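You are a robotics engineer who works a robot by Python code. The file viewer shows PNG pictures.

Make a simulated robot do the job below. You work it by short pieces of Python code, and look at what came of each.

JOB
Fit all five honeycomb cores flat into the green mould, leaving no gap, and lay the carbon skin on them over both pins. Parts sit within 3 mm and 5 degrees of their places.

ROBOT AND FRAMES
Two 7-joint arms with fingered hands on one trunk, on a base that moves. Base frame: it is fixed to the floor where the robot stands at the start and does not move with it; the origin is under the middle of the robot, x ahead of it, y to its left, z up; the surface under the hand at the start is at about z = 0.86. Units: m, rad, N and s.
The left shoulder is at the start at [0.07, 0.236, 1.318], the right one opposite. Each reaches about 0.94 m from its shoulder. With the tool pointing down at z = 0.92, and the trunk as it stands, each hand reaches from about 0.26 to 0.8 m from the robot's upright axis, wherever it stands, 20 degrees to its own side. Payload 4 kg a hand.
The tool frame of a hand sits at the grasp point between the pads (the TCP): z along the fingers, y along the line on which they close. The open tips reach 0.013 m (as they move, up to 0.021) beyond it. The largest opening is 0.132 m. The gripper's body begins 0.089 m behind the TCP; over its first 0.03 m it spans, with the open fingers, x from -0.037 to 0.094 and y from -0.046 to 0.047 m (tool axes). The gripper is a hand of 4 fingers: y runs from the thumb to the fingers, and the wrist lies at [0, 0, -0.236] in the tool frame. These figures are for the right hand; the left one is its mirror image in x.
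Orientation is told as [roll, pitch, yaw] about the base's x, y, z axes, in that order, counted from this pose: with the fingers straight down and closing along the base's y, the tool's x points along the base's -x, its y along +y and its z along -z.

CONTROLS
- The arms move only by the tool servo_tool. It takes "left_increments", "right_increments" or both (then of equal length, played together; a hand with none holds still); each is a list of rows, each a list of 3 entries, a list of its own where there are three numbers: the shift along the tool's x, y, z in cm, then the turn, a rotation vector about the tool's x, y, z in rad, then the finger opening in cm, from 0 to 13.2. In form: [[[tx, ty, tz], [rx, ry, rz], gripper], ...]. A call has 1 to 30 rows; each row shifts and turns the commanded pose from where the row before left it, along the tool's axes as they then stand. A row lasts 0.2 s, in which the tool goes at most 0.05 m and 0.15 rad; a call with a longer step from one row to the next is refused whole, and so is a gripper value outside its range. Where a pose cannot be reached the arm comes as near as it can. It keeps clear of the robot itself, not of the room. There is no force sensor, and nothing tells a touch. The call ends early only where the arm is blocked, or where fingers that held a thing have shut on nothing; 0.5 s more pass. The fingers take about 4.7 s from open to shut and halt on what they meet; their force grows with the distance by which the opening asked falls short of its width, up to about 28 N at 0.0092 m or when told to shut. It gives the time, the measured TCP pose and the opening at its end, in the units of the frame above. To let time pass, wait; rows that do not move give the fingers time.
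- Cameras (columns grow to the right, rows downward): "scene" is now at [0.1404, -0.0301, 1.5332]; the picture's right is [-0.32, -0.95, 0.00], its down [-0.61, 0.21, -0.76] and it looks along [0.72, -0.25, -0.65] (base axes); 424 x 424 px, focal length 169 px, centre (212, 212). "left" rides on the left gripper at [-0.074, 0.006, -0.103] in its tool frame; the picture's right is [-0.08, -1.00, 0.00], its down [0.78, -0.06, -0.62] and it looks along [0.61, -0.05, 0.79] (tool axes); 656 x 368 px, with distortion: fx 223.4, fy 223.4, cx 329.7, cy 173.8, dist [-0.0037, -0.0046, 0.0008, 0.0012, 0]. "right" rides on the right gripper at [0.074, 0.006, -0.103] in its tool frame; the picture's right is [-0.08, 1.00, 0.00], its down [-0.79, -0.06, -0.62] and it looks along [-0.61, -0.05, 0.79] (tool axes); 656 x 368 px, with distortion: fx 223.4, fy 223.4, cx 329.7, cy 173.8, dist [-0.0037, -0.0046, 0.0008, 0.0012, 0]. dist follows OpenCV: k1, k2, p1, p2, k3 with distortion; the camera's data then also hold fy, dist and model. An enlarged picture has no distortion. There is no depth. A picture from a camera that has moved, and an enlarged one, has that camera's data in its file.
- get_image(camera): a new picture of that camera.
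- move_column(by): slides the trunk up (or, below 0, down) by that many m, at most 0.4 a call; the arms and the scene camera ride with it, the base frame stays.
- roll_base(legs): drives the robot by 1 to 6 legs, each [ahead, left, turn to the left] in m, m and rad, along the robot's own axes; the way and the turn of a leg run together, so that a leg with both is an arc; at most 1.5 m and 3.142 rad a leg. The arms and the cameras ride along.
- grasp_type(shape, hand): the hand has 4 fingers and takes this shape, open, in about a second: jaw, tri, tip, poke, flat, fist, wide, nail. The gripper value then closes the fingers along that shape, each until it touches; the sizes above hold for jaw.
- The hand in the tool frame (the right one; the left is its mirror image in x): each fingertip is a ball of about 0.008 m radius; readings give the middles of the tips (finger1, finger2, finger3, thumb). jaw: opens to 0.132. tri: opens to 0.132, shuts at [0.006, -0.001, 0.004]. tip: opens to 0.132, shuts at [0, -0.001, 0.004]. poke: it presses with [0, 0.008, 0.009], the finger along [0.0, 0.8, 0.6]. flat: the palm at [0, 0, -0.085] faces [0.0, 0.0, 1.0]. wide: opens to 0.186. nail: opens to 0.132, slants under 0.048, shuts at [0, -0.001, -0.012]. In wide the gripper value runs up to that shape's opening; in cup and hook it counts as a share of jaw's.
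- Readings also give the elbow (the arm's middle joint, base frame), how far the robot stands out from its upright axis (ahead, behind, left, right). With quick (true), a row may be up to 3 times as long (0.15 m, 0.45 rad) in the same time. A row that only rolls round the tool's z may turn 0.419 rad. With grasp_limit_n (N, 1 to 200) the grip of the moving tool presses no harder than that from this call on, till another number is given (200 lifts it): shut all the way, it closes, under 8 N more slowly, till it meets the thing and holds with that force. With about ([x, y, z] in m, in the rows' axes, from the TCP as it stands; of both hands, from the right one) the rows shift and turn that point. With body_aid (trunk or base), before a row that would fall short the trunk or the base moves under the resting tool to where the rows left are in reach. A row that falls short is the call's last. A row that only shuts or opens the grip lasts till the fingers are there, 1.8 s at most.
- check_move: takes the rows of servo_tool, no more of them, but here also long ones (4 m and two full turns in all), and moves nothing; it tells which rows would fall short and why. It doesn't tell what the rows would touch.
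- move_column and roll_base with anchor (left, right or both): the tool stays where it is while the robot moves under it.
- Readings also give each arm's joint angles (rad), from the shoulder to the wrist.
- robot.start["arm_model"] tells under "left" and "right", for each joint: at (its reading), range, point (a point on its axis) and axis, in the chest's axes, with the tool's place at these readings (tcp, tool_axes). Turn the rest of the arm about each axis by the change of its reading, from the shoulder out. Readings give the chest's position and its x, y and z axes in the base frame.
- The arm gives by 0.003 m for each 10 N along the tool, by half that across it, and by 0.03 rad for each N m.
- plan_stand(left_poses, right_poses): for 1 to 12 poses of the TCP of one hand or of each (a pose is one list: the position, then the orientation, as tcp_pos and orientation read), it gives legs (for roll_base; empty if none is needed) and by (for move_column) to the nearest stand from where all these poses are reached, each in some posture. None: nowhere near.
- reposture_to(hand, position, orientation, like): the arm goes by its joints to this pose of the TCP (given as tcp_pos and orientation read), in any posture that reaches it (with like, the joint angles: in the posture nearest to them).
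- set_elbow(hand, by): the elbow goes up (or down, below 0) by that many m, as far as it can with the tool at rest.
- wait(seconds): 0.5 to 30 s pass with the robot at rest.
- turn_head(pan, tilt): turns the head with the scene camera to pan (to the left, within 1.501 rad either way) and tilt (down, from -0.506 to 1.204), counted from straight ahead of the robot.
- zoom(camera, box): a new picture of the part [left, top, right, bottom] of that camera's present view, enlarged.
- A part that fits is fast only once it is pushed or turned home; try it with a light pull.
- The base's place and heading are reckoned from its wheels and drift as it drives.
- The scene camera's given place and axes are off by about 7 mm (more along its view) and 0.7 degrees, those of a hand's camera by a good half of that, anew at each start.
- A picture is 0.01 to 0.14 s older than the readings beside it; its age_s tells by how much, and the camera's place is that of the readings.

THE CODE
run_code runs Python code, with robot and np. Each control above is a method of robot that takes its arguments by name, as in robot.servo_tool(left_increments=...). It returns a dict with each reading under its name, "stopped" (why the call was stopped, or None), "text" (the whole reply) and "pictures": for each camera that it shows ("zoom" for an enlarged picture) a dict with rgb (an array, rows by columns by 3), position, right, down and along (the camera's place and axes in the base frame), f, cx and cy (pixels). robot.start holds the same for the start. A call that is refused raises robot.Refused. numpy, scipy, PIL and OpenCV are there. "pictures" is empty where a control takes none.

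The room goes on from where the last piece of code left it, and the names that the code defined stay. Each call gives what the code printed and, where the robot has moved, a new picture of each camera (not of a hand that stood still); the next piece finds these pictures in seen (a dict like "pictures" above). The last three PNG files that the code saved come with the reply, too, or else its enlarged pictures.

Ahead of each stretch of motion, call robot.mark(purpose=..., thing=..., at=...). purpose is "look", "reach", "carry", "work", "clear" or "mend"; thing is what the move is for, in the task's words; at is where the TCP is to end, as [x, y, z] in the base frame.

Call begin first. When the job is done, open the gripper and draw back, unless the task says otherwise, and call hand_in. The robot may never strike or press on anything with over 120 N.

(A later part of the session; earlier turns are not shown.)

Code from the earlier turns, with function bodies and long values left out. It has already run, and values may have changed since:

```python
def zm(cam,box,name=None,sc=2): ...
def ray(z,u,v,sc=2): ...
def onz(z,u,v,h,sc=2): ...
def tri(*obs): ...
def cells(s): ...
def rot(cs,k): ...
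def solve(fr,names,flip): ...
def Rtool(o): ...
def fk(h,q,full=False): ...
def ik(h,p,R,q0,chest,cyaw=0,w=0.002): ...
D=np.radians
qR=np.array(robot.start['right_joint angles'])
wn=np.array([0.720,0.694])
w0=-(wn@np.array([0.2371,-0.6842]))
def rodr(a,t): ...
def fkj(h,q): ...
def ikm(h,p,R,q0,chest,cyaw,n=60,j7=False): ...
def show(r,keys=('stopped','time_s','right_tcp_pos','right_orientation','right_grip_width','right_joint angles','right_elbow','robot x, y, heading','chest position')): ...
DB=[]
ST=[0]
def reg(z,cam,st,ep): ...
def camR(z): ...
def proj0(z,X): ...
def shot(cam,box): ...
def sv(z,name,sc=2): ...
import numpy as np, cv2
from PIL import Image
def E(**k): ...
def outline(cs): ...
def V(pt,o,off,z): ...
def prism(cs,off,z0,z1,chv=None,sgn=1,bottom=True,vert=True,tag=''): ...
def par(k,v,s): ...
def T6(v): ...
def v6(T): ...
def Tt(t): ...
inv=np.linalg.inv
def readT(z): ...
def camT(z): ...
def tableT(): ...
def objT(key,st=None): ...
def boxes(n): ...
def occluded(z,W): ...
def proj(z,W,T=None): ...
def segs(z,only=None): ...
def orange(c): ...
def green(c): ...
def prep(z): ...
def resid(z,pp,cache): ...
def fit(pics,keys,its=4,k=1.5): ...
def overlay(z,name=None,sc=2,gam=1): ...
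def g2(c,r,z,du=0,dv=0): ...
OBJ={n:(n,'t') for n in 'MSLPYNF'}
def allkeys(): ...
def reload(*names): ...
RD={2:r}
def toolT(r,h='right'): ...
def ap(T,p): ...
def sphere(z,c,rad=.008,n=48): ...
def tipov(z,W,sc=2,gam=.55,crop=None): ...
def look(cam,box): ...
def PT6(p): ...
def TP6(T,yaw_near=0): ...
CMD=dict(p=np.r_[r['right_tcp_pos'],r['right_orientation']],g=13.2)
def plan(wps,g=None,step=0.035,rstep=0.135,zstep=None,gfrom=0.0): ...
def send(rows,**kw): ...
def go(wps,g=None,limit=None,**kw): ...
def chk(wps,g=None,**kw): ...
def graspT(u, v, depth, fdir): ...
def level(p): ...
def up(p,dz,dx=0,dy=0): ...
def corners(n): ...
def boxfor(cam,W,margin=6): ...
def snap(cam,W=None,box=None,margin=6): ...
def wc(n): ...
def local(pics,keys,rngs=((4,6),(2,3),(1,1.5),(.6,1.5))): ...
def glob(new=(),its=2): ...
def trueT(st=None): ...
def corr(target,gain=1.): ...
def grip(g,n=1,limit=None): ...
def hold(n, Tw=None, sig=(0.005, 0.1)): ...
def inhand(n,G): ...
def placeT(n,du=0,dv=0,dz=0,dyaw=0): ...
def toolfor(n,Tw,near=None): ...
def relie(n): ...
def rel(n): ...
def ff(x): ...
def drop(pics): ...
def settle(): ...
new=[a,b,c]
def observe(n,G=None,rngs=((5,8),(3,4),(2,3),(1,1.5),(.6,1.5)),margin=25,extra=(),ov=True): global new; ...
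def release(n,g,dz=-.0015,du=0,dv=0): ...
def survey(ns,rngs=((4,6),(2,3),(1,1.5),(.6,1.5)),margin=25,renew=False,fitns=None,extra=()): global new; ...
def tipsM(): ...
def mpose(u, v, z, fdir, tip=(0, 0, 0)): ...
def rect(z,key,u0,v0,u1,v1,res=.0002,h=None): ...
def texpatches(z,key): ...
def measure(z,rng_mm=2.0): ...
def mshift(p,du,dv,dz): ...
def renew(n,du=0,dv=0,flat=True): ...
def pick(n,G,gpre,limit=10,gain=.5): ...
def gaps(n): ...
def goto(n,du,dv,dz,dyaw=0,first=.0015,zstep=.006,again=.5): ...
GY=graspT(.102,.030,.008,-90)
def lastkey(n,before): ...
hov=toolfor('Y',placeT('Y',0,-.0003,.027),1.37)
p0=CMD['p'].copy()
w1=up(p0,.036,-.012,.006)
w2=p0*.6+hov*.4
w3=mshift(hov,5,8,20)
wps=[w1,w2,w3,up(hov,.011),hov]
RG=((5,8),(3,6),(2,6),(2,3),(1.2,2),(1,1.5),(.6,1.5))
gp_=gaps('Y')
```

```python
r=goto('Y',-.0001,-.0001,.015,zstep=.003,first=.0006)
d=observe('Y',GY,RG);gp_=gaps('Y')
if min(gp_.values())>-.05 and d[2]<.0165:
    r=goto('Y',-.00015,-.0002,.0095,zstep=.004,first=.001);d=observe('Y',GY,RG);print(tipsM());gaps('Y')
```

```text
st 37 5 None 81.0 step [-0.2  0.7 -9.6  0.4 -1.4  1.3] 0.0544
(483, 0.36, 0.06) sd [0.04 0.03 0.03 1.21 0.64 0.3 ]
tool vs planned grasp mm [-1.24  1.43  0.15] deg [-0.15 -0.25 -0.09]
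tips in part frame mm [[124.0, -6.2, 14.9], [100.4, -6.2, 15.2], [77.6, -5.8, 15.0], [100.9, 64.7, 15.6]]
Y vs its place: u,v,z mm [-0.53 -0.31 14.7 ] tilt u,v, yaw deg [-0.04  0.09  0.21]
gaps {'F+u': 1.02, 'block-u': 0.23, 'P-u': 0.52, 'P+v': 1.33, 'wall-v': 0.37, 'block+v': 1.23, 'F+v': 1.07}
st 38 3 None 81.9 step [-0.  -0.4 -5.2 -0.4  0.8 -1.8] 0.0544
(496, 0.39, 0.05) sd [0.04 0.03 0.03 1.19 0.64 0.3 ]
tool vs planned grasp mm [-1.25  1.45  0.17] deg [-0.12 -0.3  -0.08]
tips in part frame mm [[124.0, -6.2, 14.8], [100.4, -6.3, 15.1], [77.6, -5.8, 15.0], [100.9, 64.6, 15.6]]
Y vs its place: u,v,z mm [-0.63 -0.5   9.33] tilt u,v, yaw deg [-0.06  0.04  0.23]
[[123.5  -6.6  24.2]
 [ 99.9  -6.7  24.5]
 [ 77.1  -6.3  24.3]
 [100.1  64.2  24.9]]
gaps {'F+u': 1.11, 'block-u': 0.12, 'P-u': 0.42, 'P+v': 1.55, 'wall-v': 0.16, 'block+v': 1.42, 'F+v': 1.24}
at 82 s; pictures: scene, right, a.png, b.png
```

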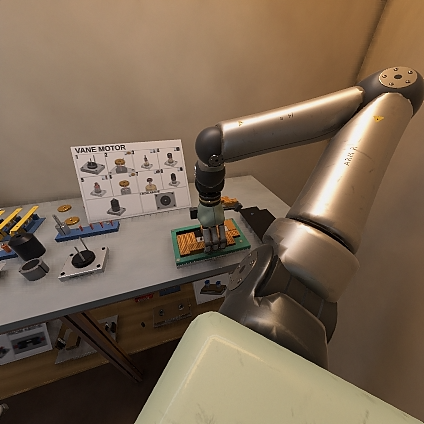

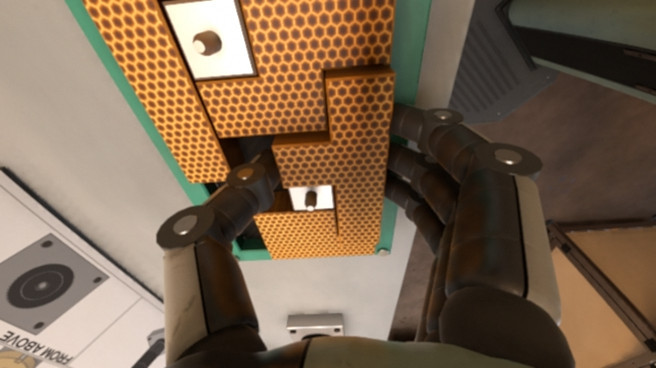

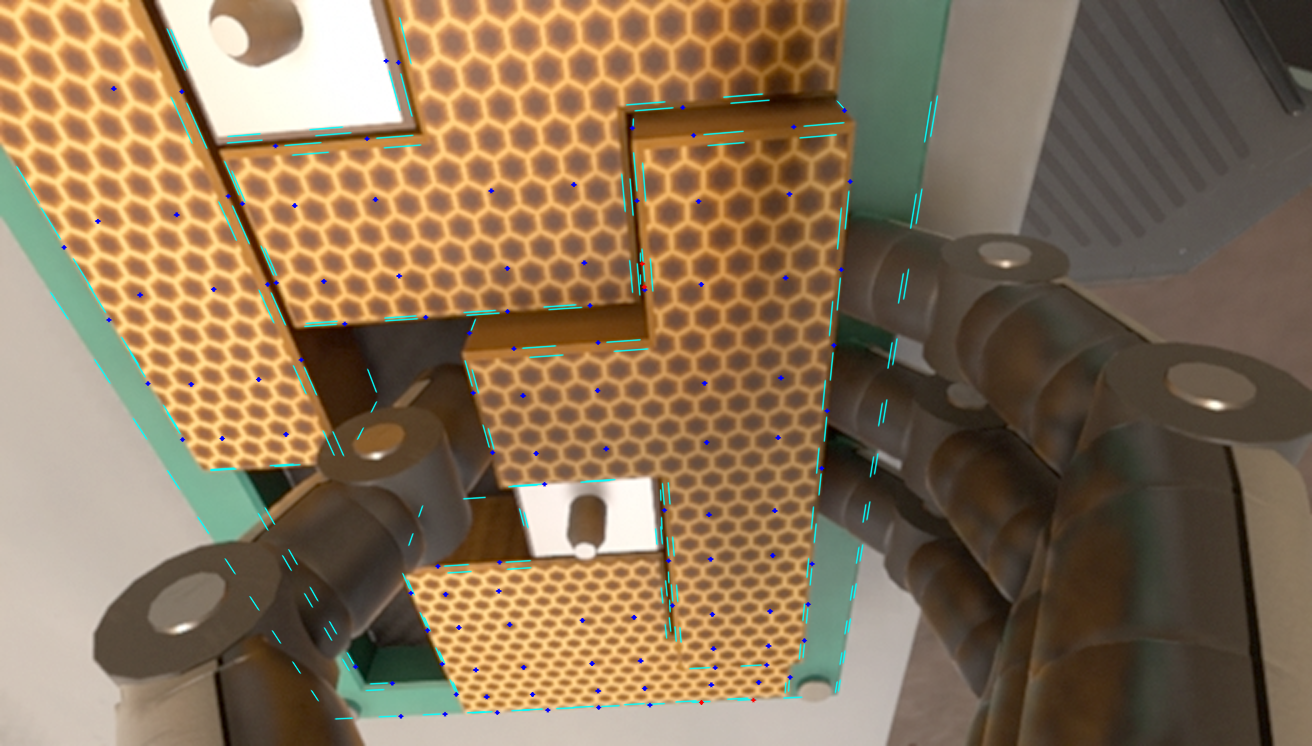

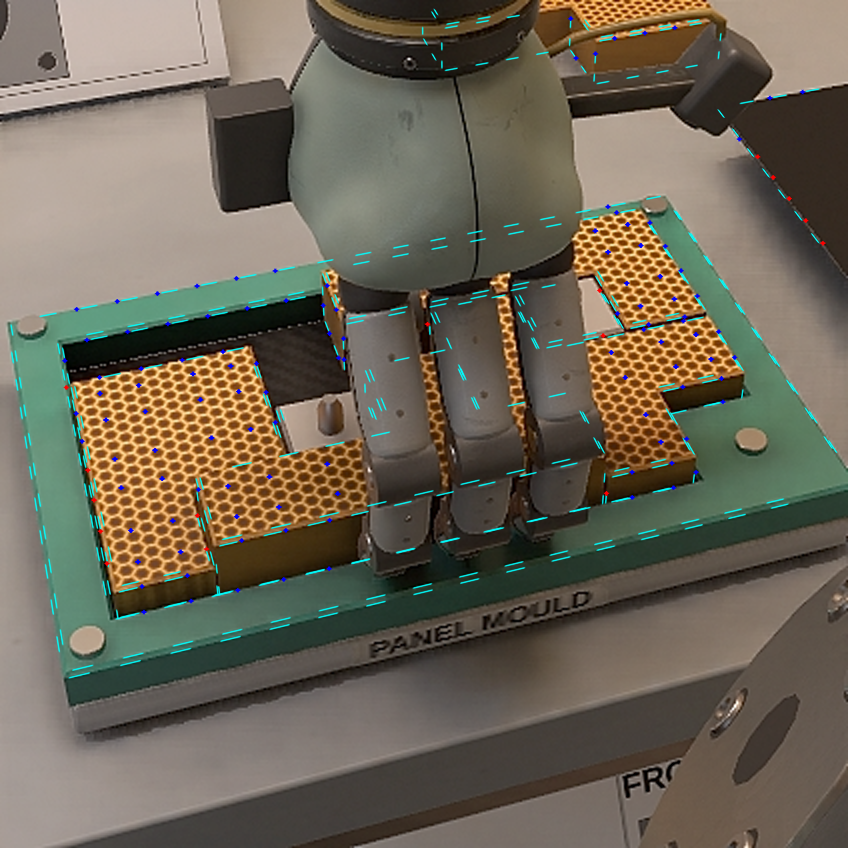

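```python
robot.mark(purpose='clear',thing='Y-shaped honeycomb core',at=up(CMD['p'],.028)[:3].tolist())
r=release('Y',6.7,dz=0)
survey('Y',RG[1:]);print(glob(new,1));[rel(n) for n in 'YFLP'];gaps('Y')
def tilted(G,deg): return G@Tt([0,0,.005])@T6([0,0,0,D(deg),0,0])@Tt([0,0,-.005])
GN=tilted(graspT(.045,.105,.0067,90),3)
print('tips in N',(ap(GN@Tt([0,.0012,0]),[[0,.0202,.0047],[0,-.022,.004]])*1000).round(1))
gn=TP6(objT(OBJ['N'])@GN@Tt([0,.0012,0]),-1.8);pn=TP6(placeT('N',0,0,.017)@GN,-1.8);print(gn,pn)
p0=CMD['p'].copy();w1=level(up(p0,.03));w1[5]-=.02
w2=level((p0+gn)/2);w2[2]=.942
w3=up(gn,.045,-.01,.008);w3[5]+=.15
wps=[w1,w2,w3,up(gn,.028)];chk(wps+[gn],4,rstep=.149,zstep=.02)
def chklong(W):
    rows=[];Tp=PT6(CMD['p'])
    for q in W:
        T=PT6(q);d=v6(inv(Tp)@T);Tp=T;rows.append([(d[:3]*100).tolist(),d[3:].tolist(),4.])
    print(robot.check_move(right_increments=rows)['text'])
pn2=pn.copy();pn2[5]-=.03
chklong(wps+[gn,up(gn,.05),up(pn2,.025),pn2])
for p in (pn2,up(pn2,.025)):
    q=qR.copy();q[6]=2.9
    print(ikm('right',p[:3],Rtool(p[3:]),q,np.array(r['chest position']),.6,n=80,j7=True))
zz=[z for z in DB if z['st']==19 and z['cam']=='scene'][0]
Image.fromarray(tipov(zz,ap(trueT(19),RD[19]['right_fingertips']),8,crop=(190,80,300,170))).save('c.png')
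```

```text
Y vs its place: u,v,z mm [-0.63 -0.5   9.33] tilt u,v, yaw deg [-0.06  0.04  0.23]
st 39 None 83.1 [0.4813, -0.1308, 0.9023] 0.0673 [[0.0233, 0.0423, 0.0043], [-0.0002, 0.0417, 0.0047], [-0.0225, 0.0418, 0.0053], [0.0001, -0.0427, 0.0039]]
(514, 0.33, 0.11)
Y vs its place: u,v,z mm [ 0.41  0.15 -0.34] tilt u,v, yaw deg [0.08 0.01 0.47]
(15966, 0.31, 0.05)
Y vs its place: u,v,z mm [ 0.39  0.17 -0.28] tilt u,v, yaw deg [ 0.04 -0.05  0.46]
F vs its place: u,v,z mm [-0.24 -0.03 -0.33] tilt u,v, yaw deg [ 0.11 -0.   -0.25]
L vs its place: u,v,z mm [-0.06  0.96 -0.29] tilt u,v, yaw deg [0.2  0.02 0.09]
P vs its place: u,v,z mm [-0.5  -0.13 -0.27] tilt u,v, yaw deg [0.11 0.04 0.46]
gaps {'F+u': -0.1, 'block-u': 0.98, 'P-u': 1.54, 'P+v': 1.12, 'wall-v': 0.57, 'block+v': 0.75, 'F+v': 0.29}
tips in N [[ 45.  126.4  15.6]
 [ 45.   84.3  18.5]]
[ 0.7174 -0.3093  0.8807 -0.0532 -0.0001 -1.7621] [ 0.566  -0.0927  0.9123 -0.0532 -0.0001 -1.7717]
26 every row is in reach
right fingertips at the last pose, as now bent (base frame): [[0.763, -0.295, 0.873], [0.759, -0.317, 0.873], [0.754, -0.34, 0.873], [0.676, -0.301, 0.878]]
every row is in reach
right fingertips at the last pose, as now bent (base frame): [[0.612, -0.08, 0.904], [0.607, -0.103, 0.904], [0.601, -0.125, 0.904], [0.524, -0.083, 0.91]]
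(array([ 0.0233,  2.1638,  0.0155,  2.0875, -1.2956,  0.5824,  2.9879]), np.float64(1.2412670766236366e-16), np.float64(0.014070806435213967), array([ 0.38  , -0.3052,  1.2681]))
(array([ 0.0469,  2.2275,  0.0143,  2.0661, -1.2911,  0.6539,  2.9691]), np.float64(6.206335383118183e-17), np.float64(0.032833834298274134), array([ 0.3682, -0.2976,  1.2865]))
at 83 s; pictures: scene, right, a.png, b.png, c.png
```

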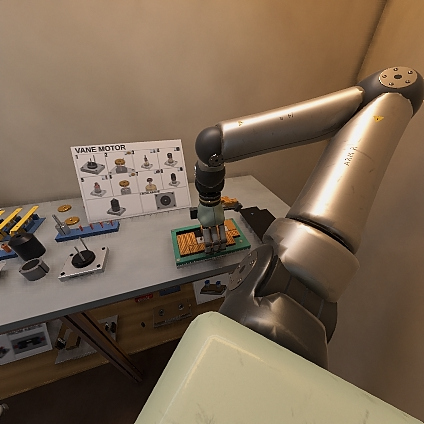

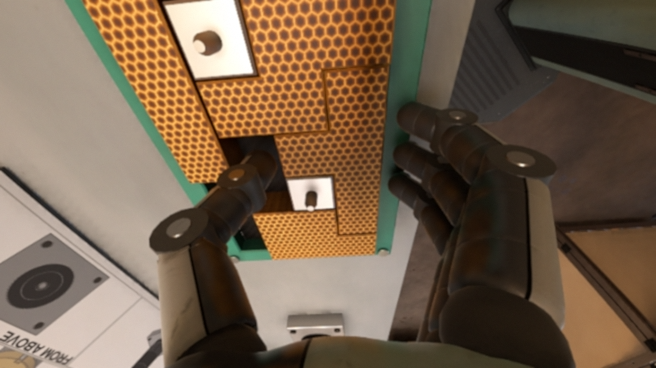

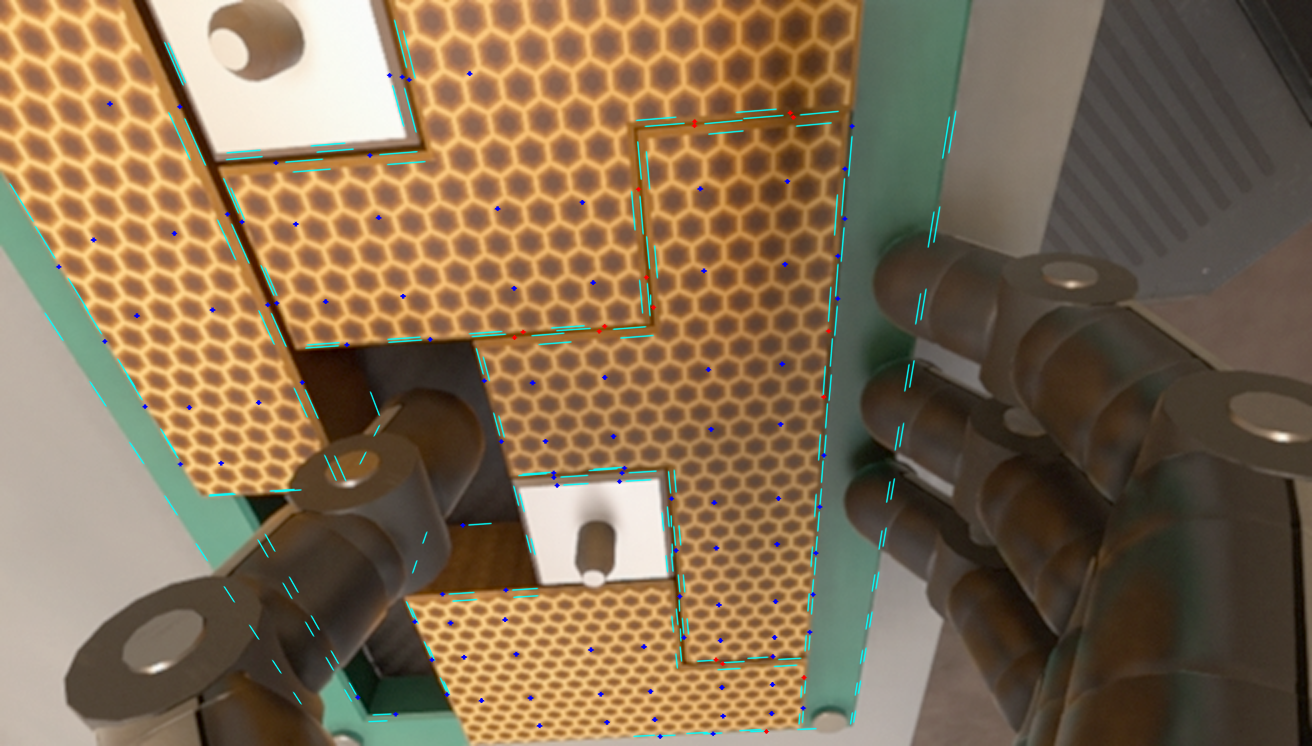

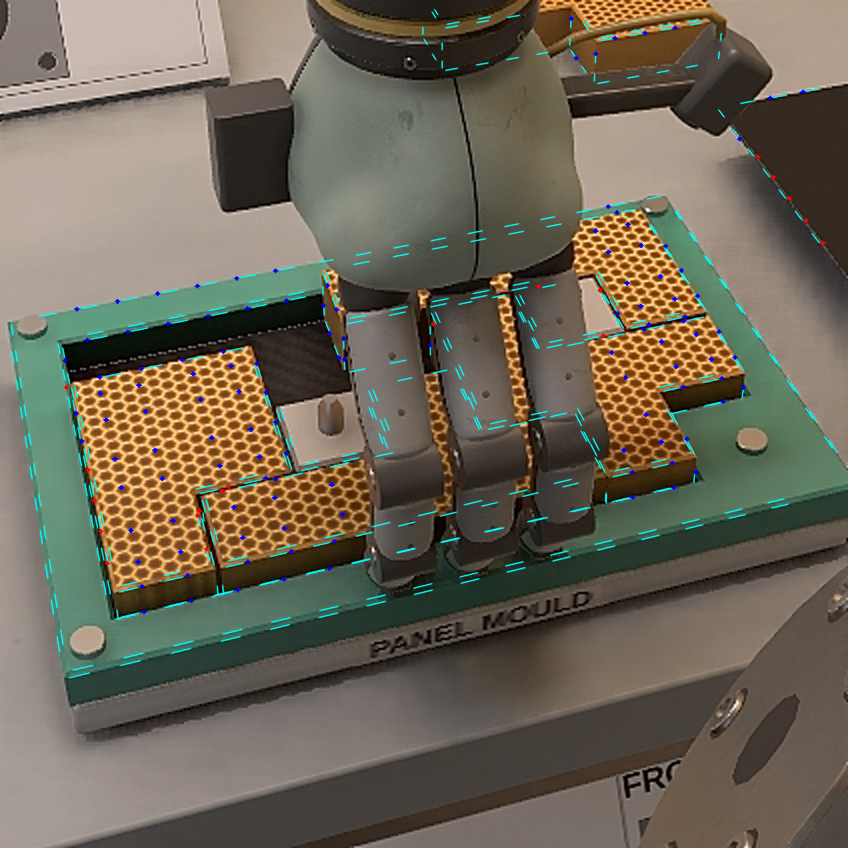

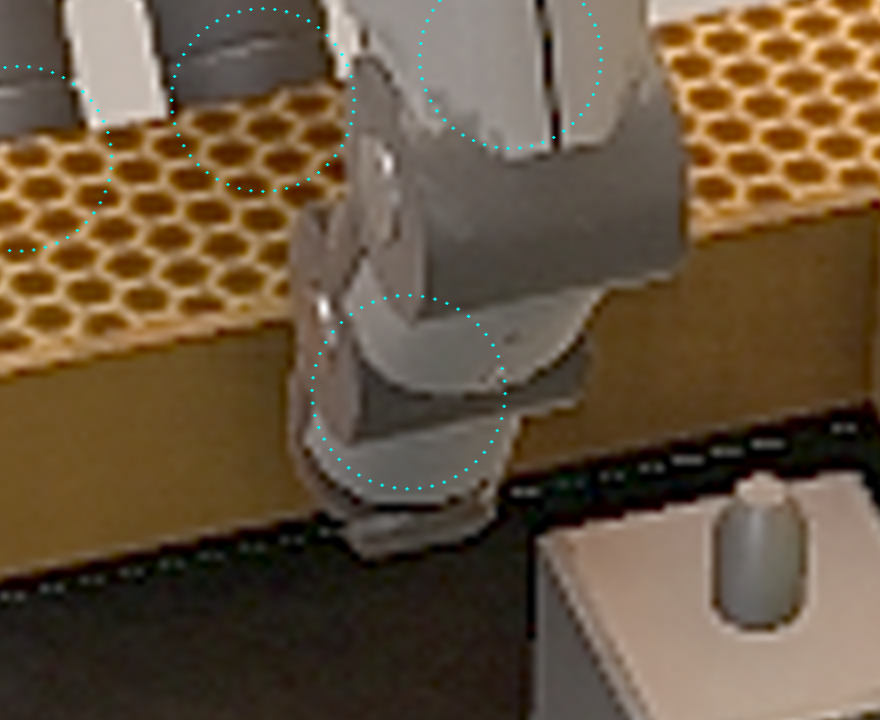

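```python
chp=np.array(r['chest position'])
for u in (.045,.047):
  for tl in (0,3):
    for dz in (-.05,0,.05):
        G=tilted(graspT(u,.105,.0067,90),tl);p=TP6(placeT('N',0,0,.017)@G,-1.8);p[5]-=.017
        q=qR.copy();q[6]=2.9;o=ikm('right',p[:3],Rtool(p[3:]),q,chp+[0,0,dz],.6,n=150,j7=True)
        q[6]=-2.9;o2=ikm('right',p[:3],Rtool(p[3:]),q,chp+[0,0,dz],.6,n=150,j7=True)
        print(u,tl,dz,o[0].round(2),round(o[2],3),'| other way',round(o2[2],3))
# j7 along the elbow's free swing
p=pn.copy();p[5]-=.017;q=qR.copy();q[6]=2.9;q=ikm('right',p[:3],Rtool(p[3:]),q,chp,.6,n=150,j7=True)[0]
for sg in (1,-1):
    qq=q.copy()
    for i in range(4):
        nv=np.linalg.svd(fkj('right',qq)[3])[2][-1];nv*=np.sign(nv[4])*sg
        qq=ikm('right',p[:3],Rtool(p[3:]),qq+nv*.12,chp,.6,n=4)[0];print(sg,qq.round(3))
print('model check at L place',ikm('right',RD[21]['right_tcp_pos'],Rtool(RD[21]['right_orientation']),RD[21]['right_joint angles'],chp,.6,n=4)[0],RD[21]['right_joint angles'])
```

```text
0.045 0 -0.05 [ 0.1   2.28  0.02  2.08 -1.3   0.67  2.97] 0.034 | other way -0.17
0.045 0 0 [ 0.06  2.15  0.02  2.13 -1.3   0.53  3.01] -0.008 | other way -0.13
0.045 0 0.05 [-0.01  2.03  0.01  2.16 -1.31  0.38  3.03] -0.029 | other way -0.098
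0.045 3 -0.05 [ 0.06  2.3   0.01  2.04 -1.28  0.73  2.93] 0.069 | other way -0.178
0.045 3 0 [ 0.02  2.17  0.01  2.09 -1.29  0.59  2.98] 0.025 | other way -0.137
0.045 3 0.05 [-0.04  2.05  0.02  2.11 -1.29  0.44  3.  ] 0.004 | other way -0.105
0.047 0 -0.05 [ 0.11  2.28  0.01  2.08 -1.29  0.67  2.96] 0.038 | other way -0.174
0.047 0 0 [ 0.07  2.15  0.    2.13 -1.3   0.53  3.01] -0.004 | other way -0.133
0.047 0 0.05 [ 0.01  2.03 -0.    2.16 -1.31  0.38  3.03] -0.025 | other way -0.102
0.047 3 -0.05 [ 0.07  2.3   0.    2.04 -1.28  0.73  2.93] 0.073 | other way -0.181
0.047 3 0 [ 0.03  2.17 -0.    2.09 -1.28  0.59  2.97] 0.029 | other way -0.141
0.047 3 0.05 [-0.03  2.05  0.    2.11 -1.29  0.44  2.99] 0.008 | other way -0.109
1 [ 0.026  2.232 -0.042  2.097 -1.204  0.61   2.994]
1 [ 0.024  2.293 -0.091  2.104 -1.118  0.633  3.013]
1 [ 0.019  2.354 -0.138  2.112 -1.031  0.654  3.033]
1 [ 0.01   2.414 -0.182  2.119 -0.943  0.674  3.055]
-1 [ 0.014  2.111  0.067  2.08  -1.367  0.56   2.962]
-1 [-0.002  2.053  0.129  2.071 -1.444  0.533  2.949]
-1 [-0.027  1.999  0.198  2.063 -1.516  0.507  2.939]
-1 [-0.061  1.949  0.272  2.055 -1.582  0.482  2.931]
model check at L place [ 0.39    2.2218 -0.428   2.1542 -1.2562  0.5138  2.7891] [0.405, 2.227, -0.433, 2.162, -1.255, 0.515, 2.791]
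at 83 s; pictures: none, as the robot has not moved
```

```python
def graspS(u,fdir,dz=0):
    T=graspT(u,.06,0,fdir);T[2,3]=.0042+dz;return T
for dz in (0,-.04,-.06):
  for u in (.102,.11):
    GS=graspS(u,90)
    for nm,p in (('pick',TP6(objT(OBJ['S'])@GS)),('up',up(TP6(objT(OBJ['S'])@GS),.045)),('place',TP6(placeT('S',0,0,.025)@GS,-1.8)+[0,0,0,0,0,-.017]),('hov',TP6(placeT('S',0,0,.05)@GS,-1.8)+[0,0,0,0,0,-.017])):
        q=qR.copy();q[6]=1-p[5];o=ikm('right',p[:3],Rtool(p[3:]),q,chp+[0,0,dz],.6,n=150,j7=True);print(dz,u,nm,p.round(3),o[0].round(2),round(o[2],3),'wall',round(wn@o[3][:2]+w0,3))
print('elbow-wall at F place',wn@np.array(RD[28]['right_elbow'])[:2]+w0)
```

```text
0 0.102 pick [ 0.482 -0.367  0.889 -0.     0.001 -0.2  ] [ 0.79  2.44 -1.06  2.03 -1.25  0.48  0.61] 0.122 wall 0.184
0 0.102 up [ 0.482 -0.367  0.934 -0.     0.001 -0.2  ] [ 0.74  2.49 -0.96  1.99 -1.31  0.58  0.57] 0.071 wall 0.188
0 0.102 place [ 0.51  -0.14   0.903 -0.001 -0.    -1.789] [ 0.42  2.21 -0.33  2.33 -1.26  0.52  2.99] 0.014 wall 0.287
0 0.102 hov [ 0.51  -0.14   0.928 -0.001 -0.    -1.789] [ 0.42  2.27 -0.29  2.31 -1.26  0.6   2.97] 0.033 wall 0.283
0 0.11 pick [ 0.49  -0.369  0.889 -0.     0.001 -0.2  ] [ 0.76  2.43 -1.05  2.   -1.24  0.49  0.61] 0.135 wall 0.19
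0 0.11 up [ 0.49  -0.369  0.934 -0.     0.001 -0.2  ] [ 0.71  2.48 -0.95  1.96 -1.3   0.59  0.57] 0.083 wall 0.195
0 0.11 place [ 0.509 -0.147  0.903 -0.001 -0.    -1.789] [ 0.44  2.23 -0.37  2.33 -1.24  0.52  2.96] 0.038 wall 0.28
0 0.11 hov [ 0.509 -0.147  0.928 -0.001 -0.    -1.789] [ 0.44  2.28 -0.33  2.31 -1.25  0.6   2.94] 0.057 wall 0.277
-0.04 0.102 pick [ 0.482 -0.367  0.889 -0.     0.001 -0.2  ] [ 0.75  2.49 -0.97  1.99 -1.31  0.57  0.58] 0.077 wall 0.188
-0.04 0.102 up [ 0.482 -0.367  0.934 -0.     0.001 -0.2  ] [ 0.69  2.54 -0.87  1.93 -1.37  0.67  0.52] 0.025 wall 0.196
-0.04 0.102 place [ 0.51  -0.14   0.903 -0.001 -0.    -1.789] [ 0.42  2.3  -0.26  2.29 -1.27  0.64  2.95] 0.048 wall 0.281
-0.04 0.102 hov [ 0.51  -0.14   0.928 -0.001 -0.    -1.789] [ 0.41  2.35 -0.23  2.26 -1.28  0.71  2.92] 0.078 wall 0.279
-0.04 0.11 pick [ 0.49  -0.369  0.889 -0.     0.001 -0.2  ] [ 0.72  2.48 -0.96  1.97 -1.3   0.58  0.58] 0.089 wall 0.194
-0.04 0.11 up [ 0.49  -0.369  0.934 -0.     0.001 -0.2  ] [ 0.66  2.53 -0.87  1.91 -1.36  0.68  0.52] 0.037 wall 0.203
-0.04 0.11 place [ 0.509 -0.147  0.903 -0.001 -0.    -1.789] [ 0.44  2.31 -0.3   2.29 -1.26  0.64  2.93] 0.072 wall 0.275
-0.04 0.11 hov [ 0.509 -0.147  0.928 -0.001 -0.    -1.789] [ 0.43  2.36 -0.26  2.26 -1.28  0.71  2.9 ] 0.102 wall 0.273
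-0.06 0.102 pick [ 0.482 -0.367  0.889 -0.     0.001 -0.2  ] [ 0.72  2.51 -0.92  1.97 -1.33  0.62  0.55] 0.054 wall 0.191
-0.06 0.102 up [ 0.482 -0.367  0.934 -0.     0.001 -0.2  ] [ 0.65  2.56 -0.84  1.9  -1.39  0.72  0.49] 0.002 wall 0.202
-0.06 0.102 place [ 0.51  -0.14   0.903 -0.001 -0.    -1.789] [ 0.41  2.34 -0.23  2.26 -1.28  0.7   2.93] 0.071 wall 0.279
-0.06 0.102 hov [ 0.51  -0.14   0.928 -0.001 -0.    -1.789] [ 0.41  2.39 -0.2   2.22 -1.3   0.77  2.89] 0.108 wall 0.277
-0.06 0.11 pick [ 0.49  -0.369  0.889 -0.     0.001 -0.2  ] [ 0.69  2.5  -0.92  1.94 -1.32  0.62  0.55] 0.066 wall 0.198
-0.06 0.11 up [ 0.49  -0.369  0.934 -0.     0.001 -0.2  ] [ 0.63  2.55 -0.84  1.87 -1.38  0.72  0.48] 0.013 wall 0.209
-0.06 0.11 place [ 0.509 -0.147  0.903 -0.001 -0.    -1.789] [ 0.44  2.35 -0.27  2.26 -1.27  0.7   2.91] 0.096 wall 0.273
-0.06 0.11 hov [ 0.509 -0.147  0.928 -0.001 -0.    -1.789] [ 0.43  2.4  -0.23  2.23 -1.3   0.77  2.87] 0.133 wall 0.272
elbow-wall at F place 0.2366258
at 83 s; pictures: none, as the robot has not moved
```

```python
GN=tilted(graspT(.046,.105,.0067,90),3)
gn=TP6(objT(OBJ['N'])@GN@Tt([0,.0012,0]),-1.8)
robot.mark(purpose='reach',thing='N-shaped honeycomb core',at=gn[:3].tolist())
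p0=CMD['p'].copy();w1=level(up(p0,.03));w1[5]-=.02
w2=level((p0+gn)/2);w2[2]=.948
r=go([w1,w2,up(gn,.062)],4.2,rstep=.149,zstep=.02,gfrom=.2)
z0=r['chest position'][2]
r=robot.move_column(by=-.035);show(r);ST[0]+=1;RD[ST[0]]=r;CMD['p'][2]+=r['chest position'][2]-z0
survey('N',fitns='');print(glob(new,1))
print('tool off the grasp (tool axes)',v6(inv(objT(OBJ['N'])@GN)@trueT())*1000, 'true-cmd',(TP6(trueT(),-1.8)-CMD['p'])*1000)
```

```text
st 40 rows 24 stopped None t 88.4 tcp [ 0.7188 -0.3113  0.9424 -0.054  -0.002  -1.758 ] err mm/mrad [ 1.6 -1.  -0.3 -0.8 -1.9  4.1] grip 0.0418 q [-0.347, 2.285, -0.328, 1.131, -1.248, 0.937, 2.061] elbow [0.4306, -0.2486, 1.2699] chest z 1.0735
{'stopped': None, 'time_s': 89.5, 'right_tcp_pos': [0.7181, -0.3111, 0.908], 'right_orientation': [-0.054, -0.002, -1.757], 'right_grip_width': 0.0418, 'right_joint angles': [-0.346, 2.285, -0.328, 1.134, -1.246, 0.935, 2.063], 'right_elbow': [0.4353, -0.2472, 1.2381], 'robot x, y, heading': [0.007, 0.0721, 0.6], 'chest position': [0.0095, 0.0737, 1.0399]}
(474, 0.35, 0.08)
(16440, 0.31, 0.05)
tool off the grasp (tool axes) [ -3.0431   1.6322 -27.8468  -1.5969  -2.143   -4.7716] true-cmd [ 1.112  -3.336  -0.5907  1.5736 -1.951   4.5203]
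at 89 s; pictures: scene, right, left, a.png, b.png
```

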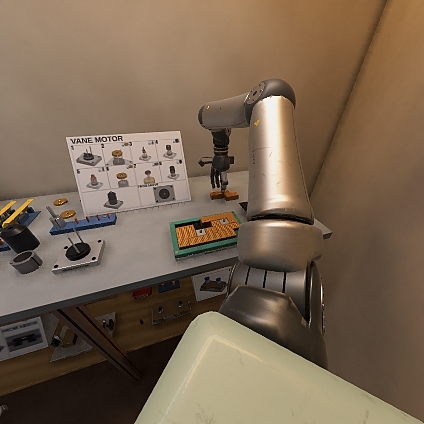

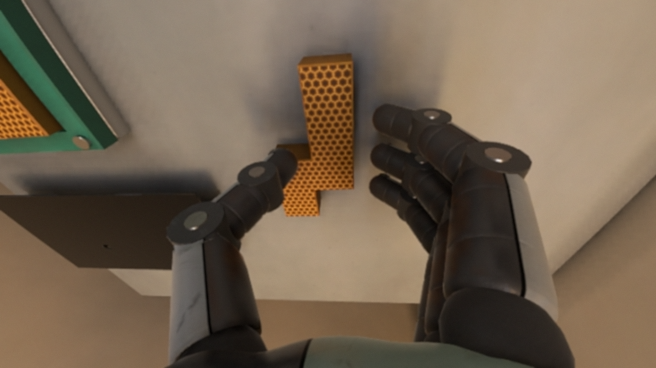

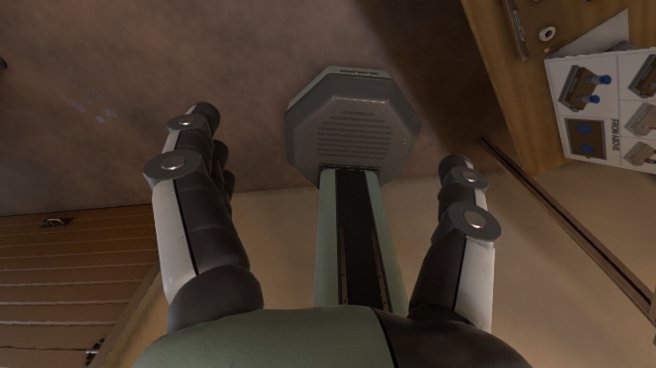

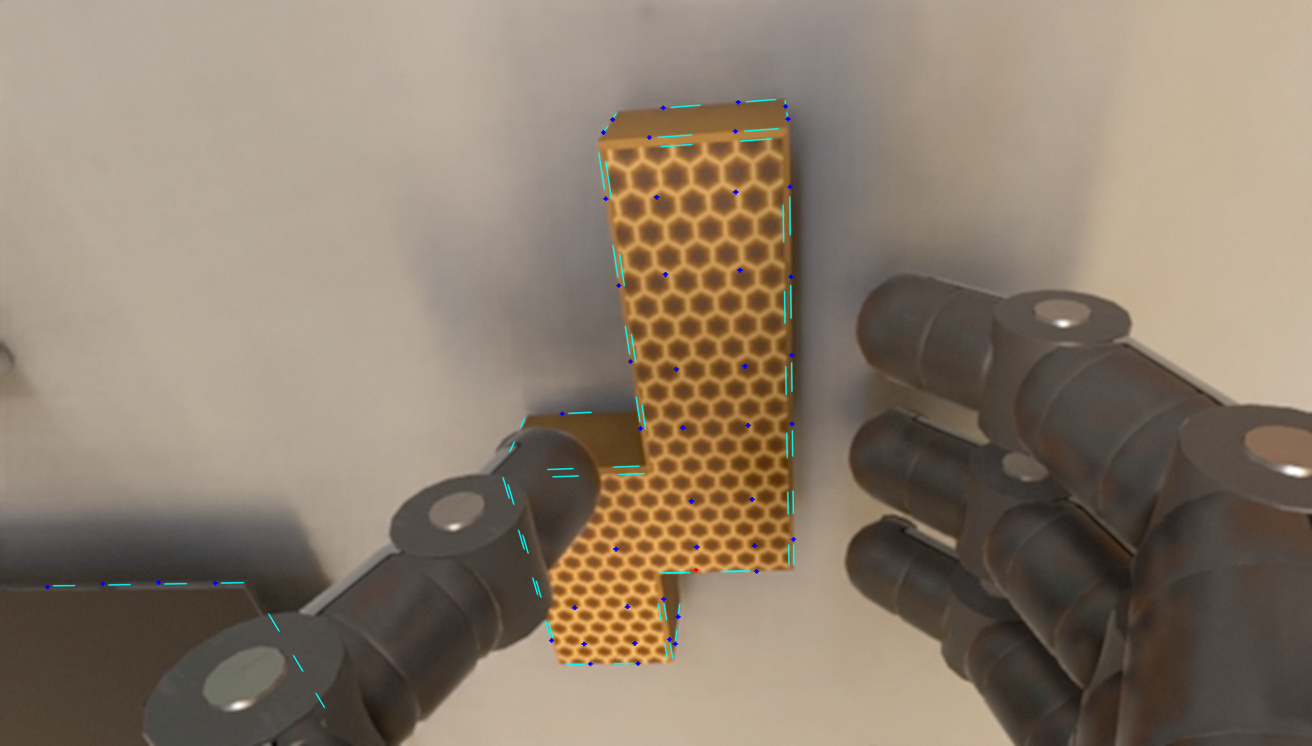

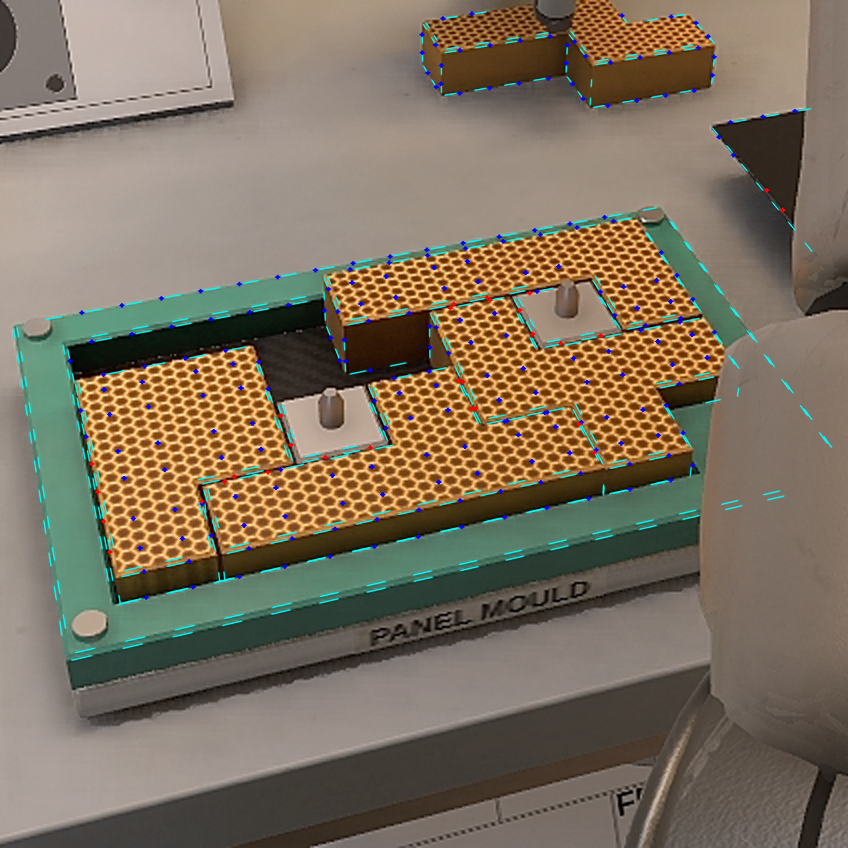

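```python
GN=tilted(graspT(.0455,.105,.0067,90),3)
t=corr(TP6(objT(OBJ['N'])@GN@Tt([0,.0012,0]),-1.8),1.);w=t.copy();w[2]=CMD['p'][2]-.007
r=go([w,t],3.9,zstep=.014)
survey('N',fitns='');off=v6(inv(objT(OBJ['N'])@GN)@trueT());print(off*1000)
if abs(off[2])<.0009 and abs(off[0])<.002:
    r=grip(0,1,10);observe('N',GN);print(glob(new,1))
```

```text
st 42 rows 4 stopped None t 90.5 tcp [ 0.7177 -0.3056  0.8796 -0.054  -0.002  -1.767 ] err mm/mrad [ 1.7  0.8 -1.7  0.8 -3.8 -0. ] grip 0.0394 q [-0.332, 2.231, -0.293, 1.183, -1.227, 0.853, 2.122] elbow [0.4336, -0.2597, 1.2241] chest z 1.0399
(470, 0.27, 0.08)
[ 1.008   1.7472  0.3386  0.924  -2.4014  3.3701]
st 43 grip 0.0254 None t 92.2 [0.7179, -0.3058, 0.8797] [[0.023, 0.0202, 0.0051], [0.0002, 0.02, 0.0058], [-0.0229, 0.0216, 0.0056], [0.0, -0.0219, 0.0031]]
(461, 0.25, 0.08) sd [0.06 0.03 0.05 1.17 0.84 0.29]
tool vs planned grasp mm [0.95 1.22 0.57] deg [-1.04 -0.11  0.56]
tips in part frame mm [[21.8, 126.7, 15.0], [44.6, 126.2, 14.3], [67.7, 127.6, 14.5], [44.3, 84.5, 18.4]]
N vs its place: u,v,z mm [182.26 190.88 -13.71] tilt u,v, yaw deg [-1.04  0.07  0.97]
(17372, 0.3, 0.05)
at 92 s; pictures: scene, right, a.png, b.png
```

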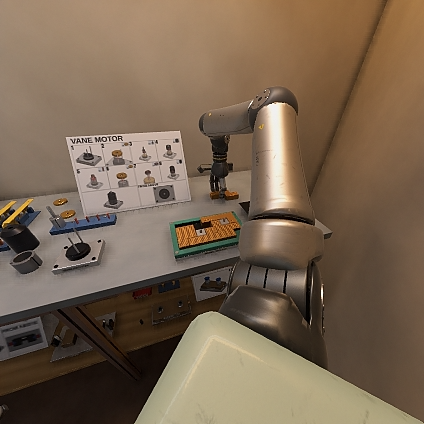

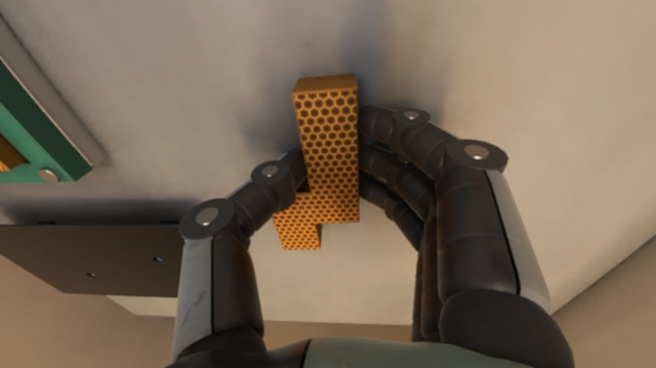

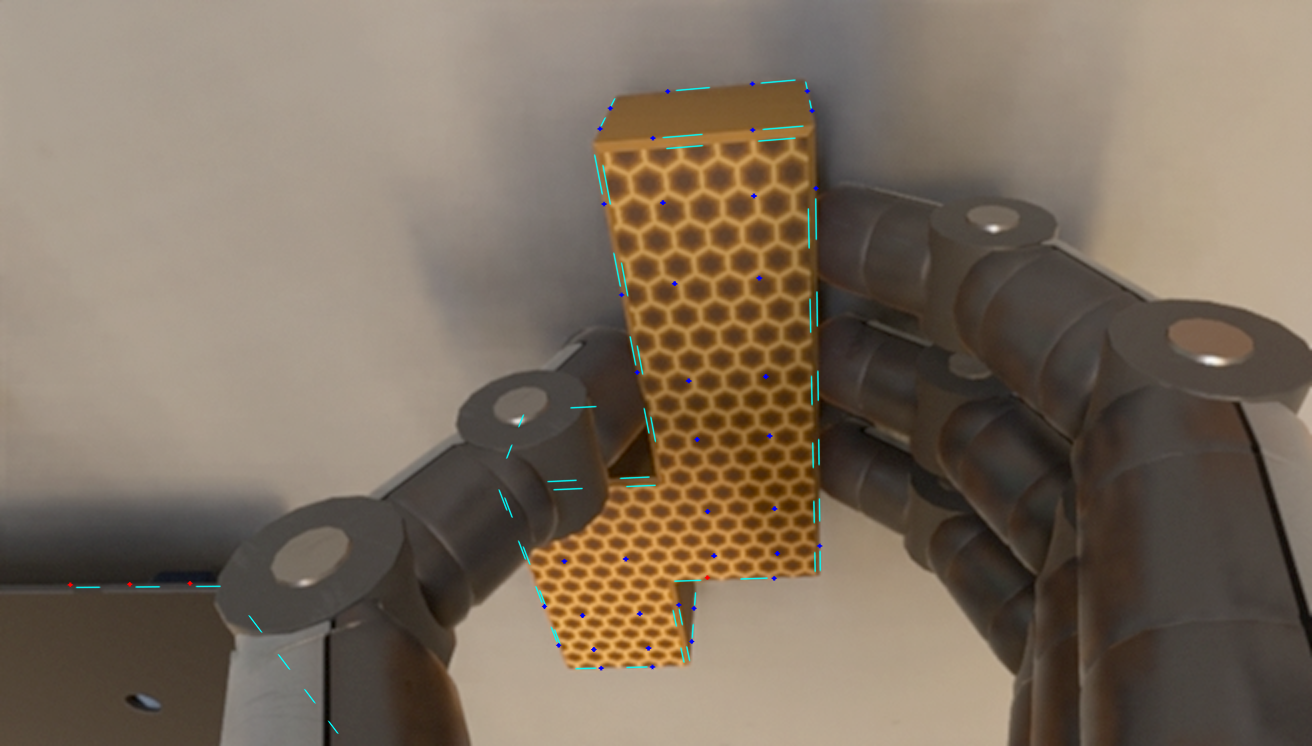

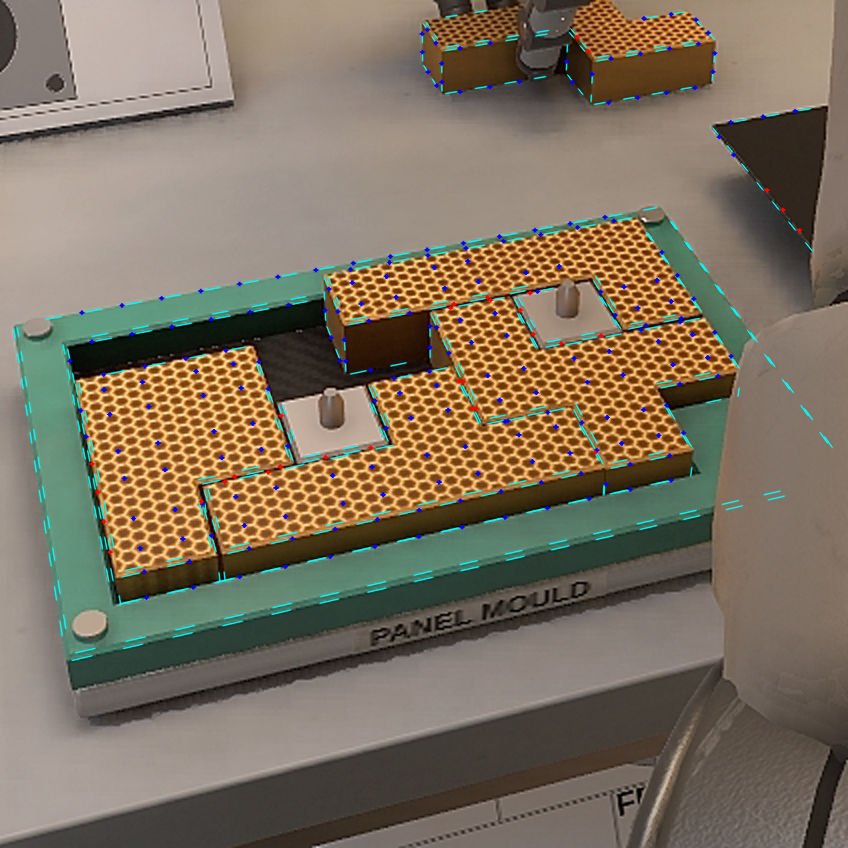

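```python
hov=toolfor('N',placeT('N',0,.0002,.028),-1.77);print(hov)
p0=CMD['p'].copy()
w1=up(p0,.036,-.006,.006)
w2=p0*.55+hov*.45;w2[2]=.944
w3=mshift(hov,6,6,19)
wps=[w1,w2,w3,up(hov,.011),hov]
rows,_=plan(wps+[up(hov,-.011)],zstep=.018);txt=robot.check_move(right_increments=rows)['text'];print(txt)
if txt.startswith('every'):
    robot.mark(purpose='carry',thing='N-shaped honeycomb core',at=up(hov,-.011)[:3].tolist())
    r=go(wps,zstep=.018)
    observe('N',GN,RG);print(tipsM());gaps('N')
```

```text
[ 0.5673 -0.0923  0.9227 -0.0353 -0.0027 -1.7819]
every row is in reach
right fingertips at the last pose, as now bent (base frame): [[0.593, -0.075, 0.904], [0.588, -0.097, 0.904], [0.584, -0.12, 0.904], [0.547, -0.089, 0.907]]
st 44 rows 12 stopped None t 95.1 tcp [ 0.5682 -0.0939  0.9203 -0.038  -0.006  -1.779 ] err mm/mrad [ 0.9 -1.6 -2.4 -2.7 -3.3  2.9] grip 0.0253 q [0.073, 2.321, -0.023, 2.065, -1.229, 0.709, 2.951] elbow [0.3511, -0.2858, 1.2744] chest z 1.0395
(641, 0.32, 0.09) sd [0.03 0.03 0.03 1.03 0.59 0.28]
tool vs planned grasp mm [0.92 1.21 0.64] deg [-0.97  0.02  0.65]
tips in part frame mm [[21.8, 126.7, 14.9], [44.6, 126.2, 14.2], [67.7, 126.2, 15.4], [44.3, 84.4, 18.4]]
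N vs its place: u,v,z mm [ 3.02  1.85 26.95] tilt u,v, yaw deg [-0.08 -0.41  0.04]
[[ 24.7 128.5  41.5]
 [ 47.5 128.1  41. ]
 [ 70.6 128.1  42.4]
 [ 47.2  86.3  45.2]]
gaps {'wall-u': 3.89, 'wall+v': -0.98, 'P-v': 2.58, 'L+u': -2.21, 'P-u': 4.53, 'block-v': 2.74, 'F+u': -2.33, 'L+v': -0.14, 'Y-v': 2.35}
at 95 s; pictures: scene, right, a.png, b.png
```

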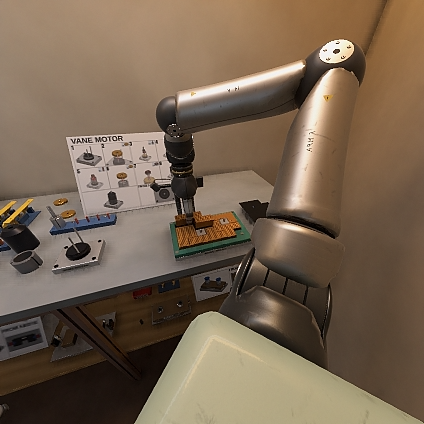

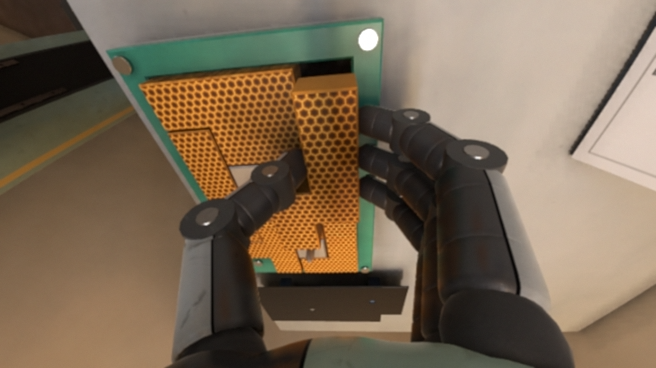

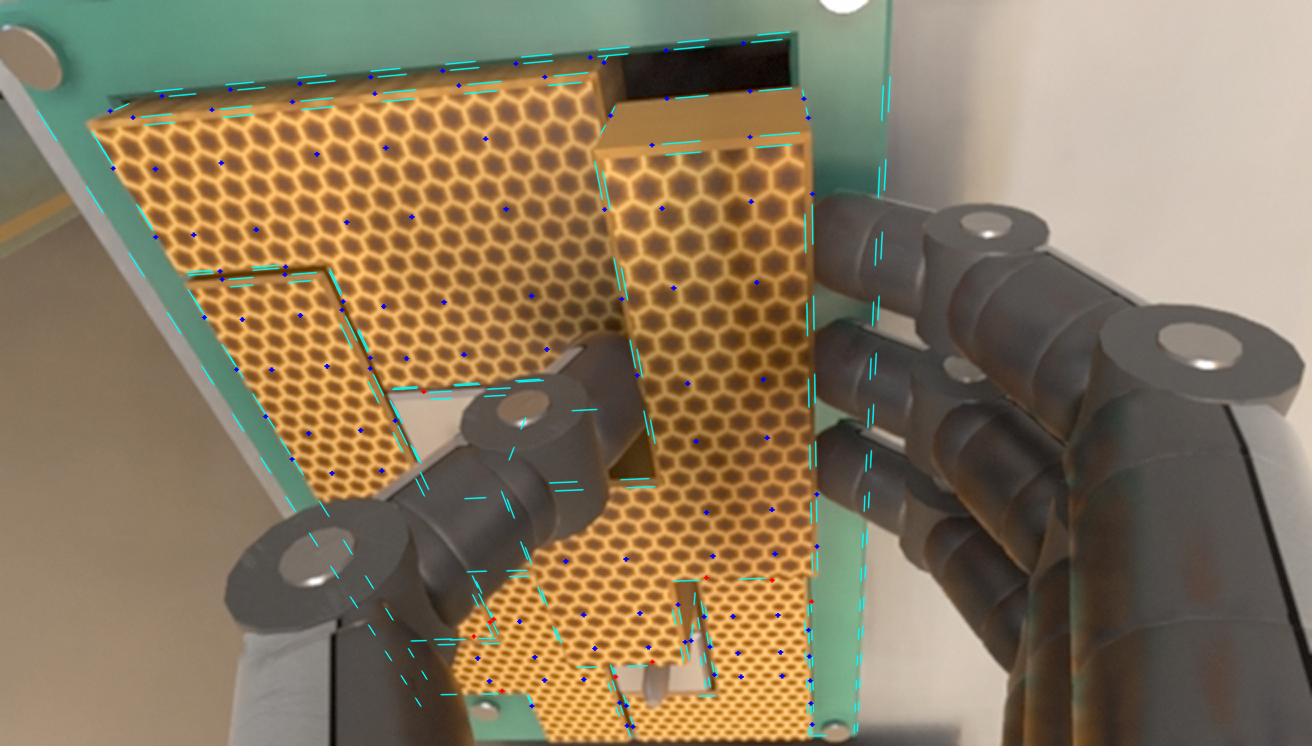

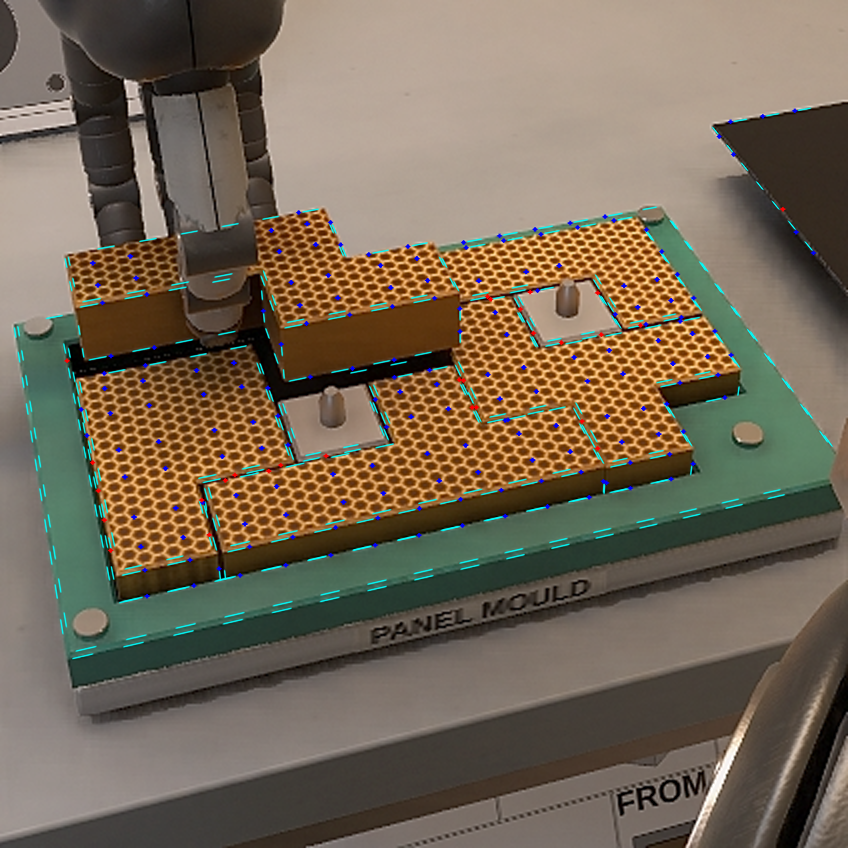

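```python
r=goto('N',0.0,.0004,.0252,first=.002)
d=observe('N',GN,RG);gp_=gaps('N');print(r['right_joint angles'])
```

```text
st 45 1 None 95.5 step [-0.9  3.1 -1.6  0.7  3.6 -0.4] 0.0253
(619, 0.3, 0.09) sd [0.03 0.03 0.03 1.06 0.61 0.29]
tool vs planned grasp mm [0.92 1.21 0.66] deg [-0.96  0.02  0.65]
tips in part frame mm [[21.8, 126.7, 14.9], [44.6, 126.2, 14.2], [67.7, 126.2, 15.4], [44.3, 84.4, 18.4]]
N vs its place: u,v,z mm [-0.3   0.99 24.51] tilt u,v, yaw deg [-0.05  0.11  0.04]
gaps {'wall-u': 0.57, 'wall+v': -0.12, 'P-v': 1.74, 'L+u': 1.11, 'P-u': 1.2, 'block-v': 1.88, 'F+u': 0.98, 'L+v': 0.71, 'Y-v': 1.52}
[0.075, 2.311, -0.019, 2.072, -1.223, 0.702, 2.964]
at 96 s; pictures: scene, right, a.png, b.png
```

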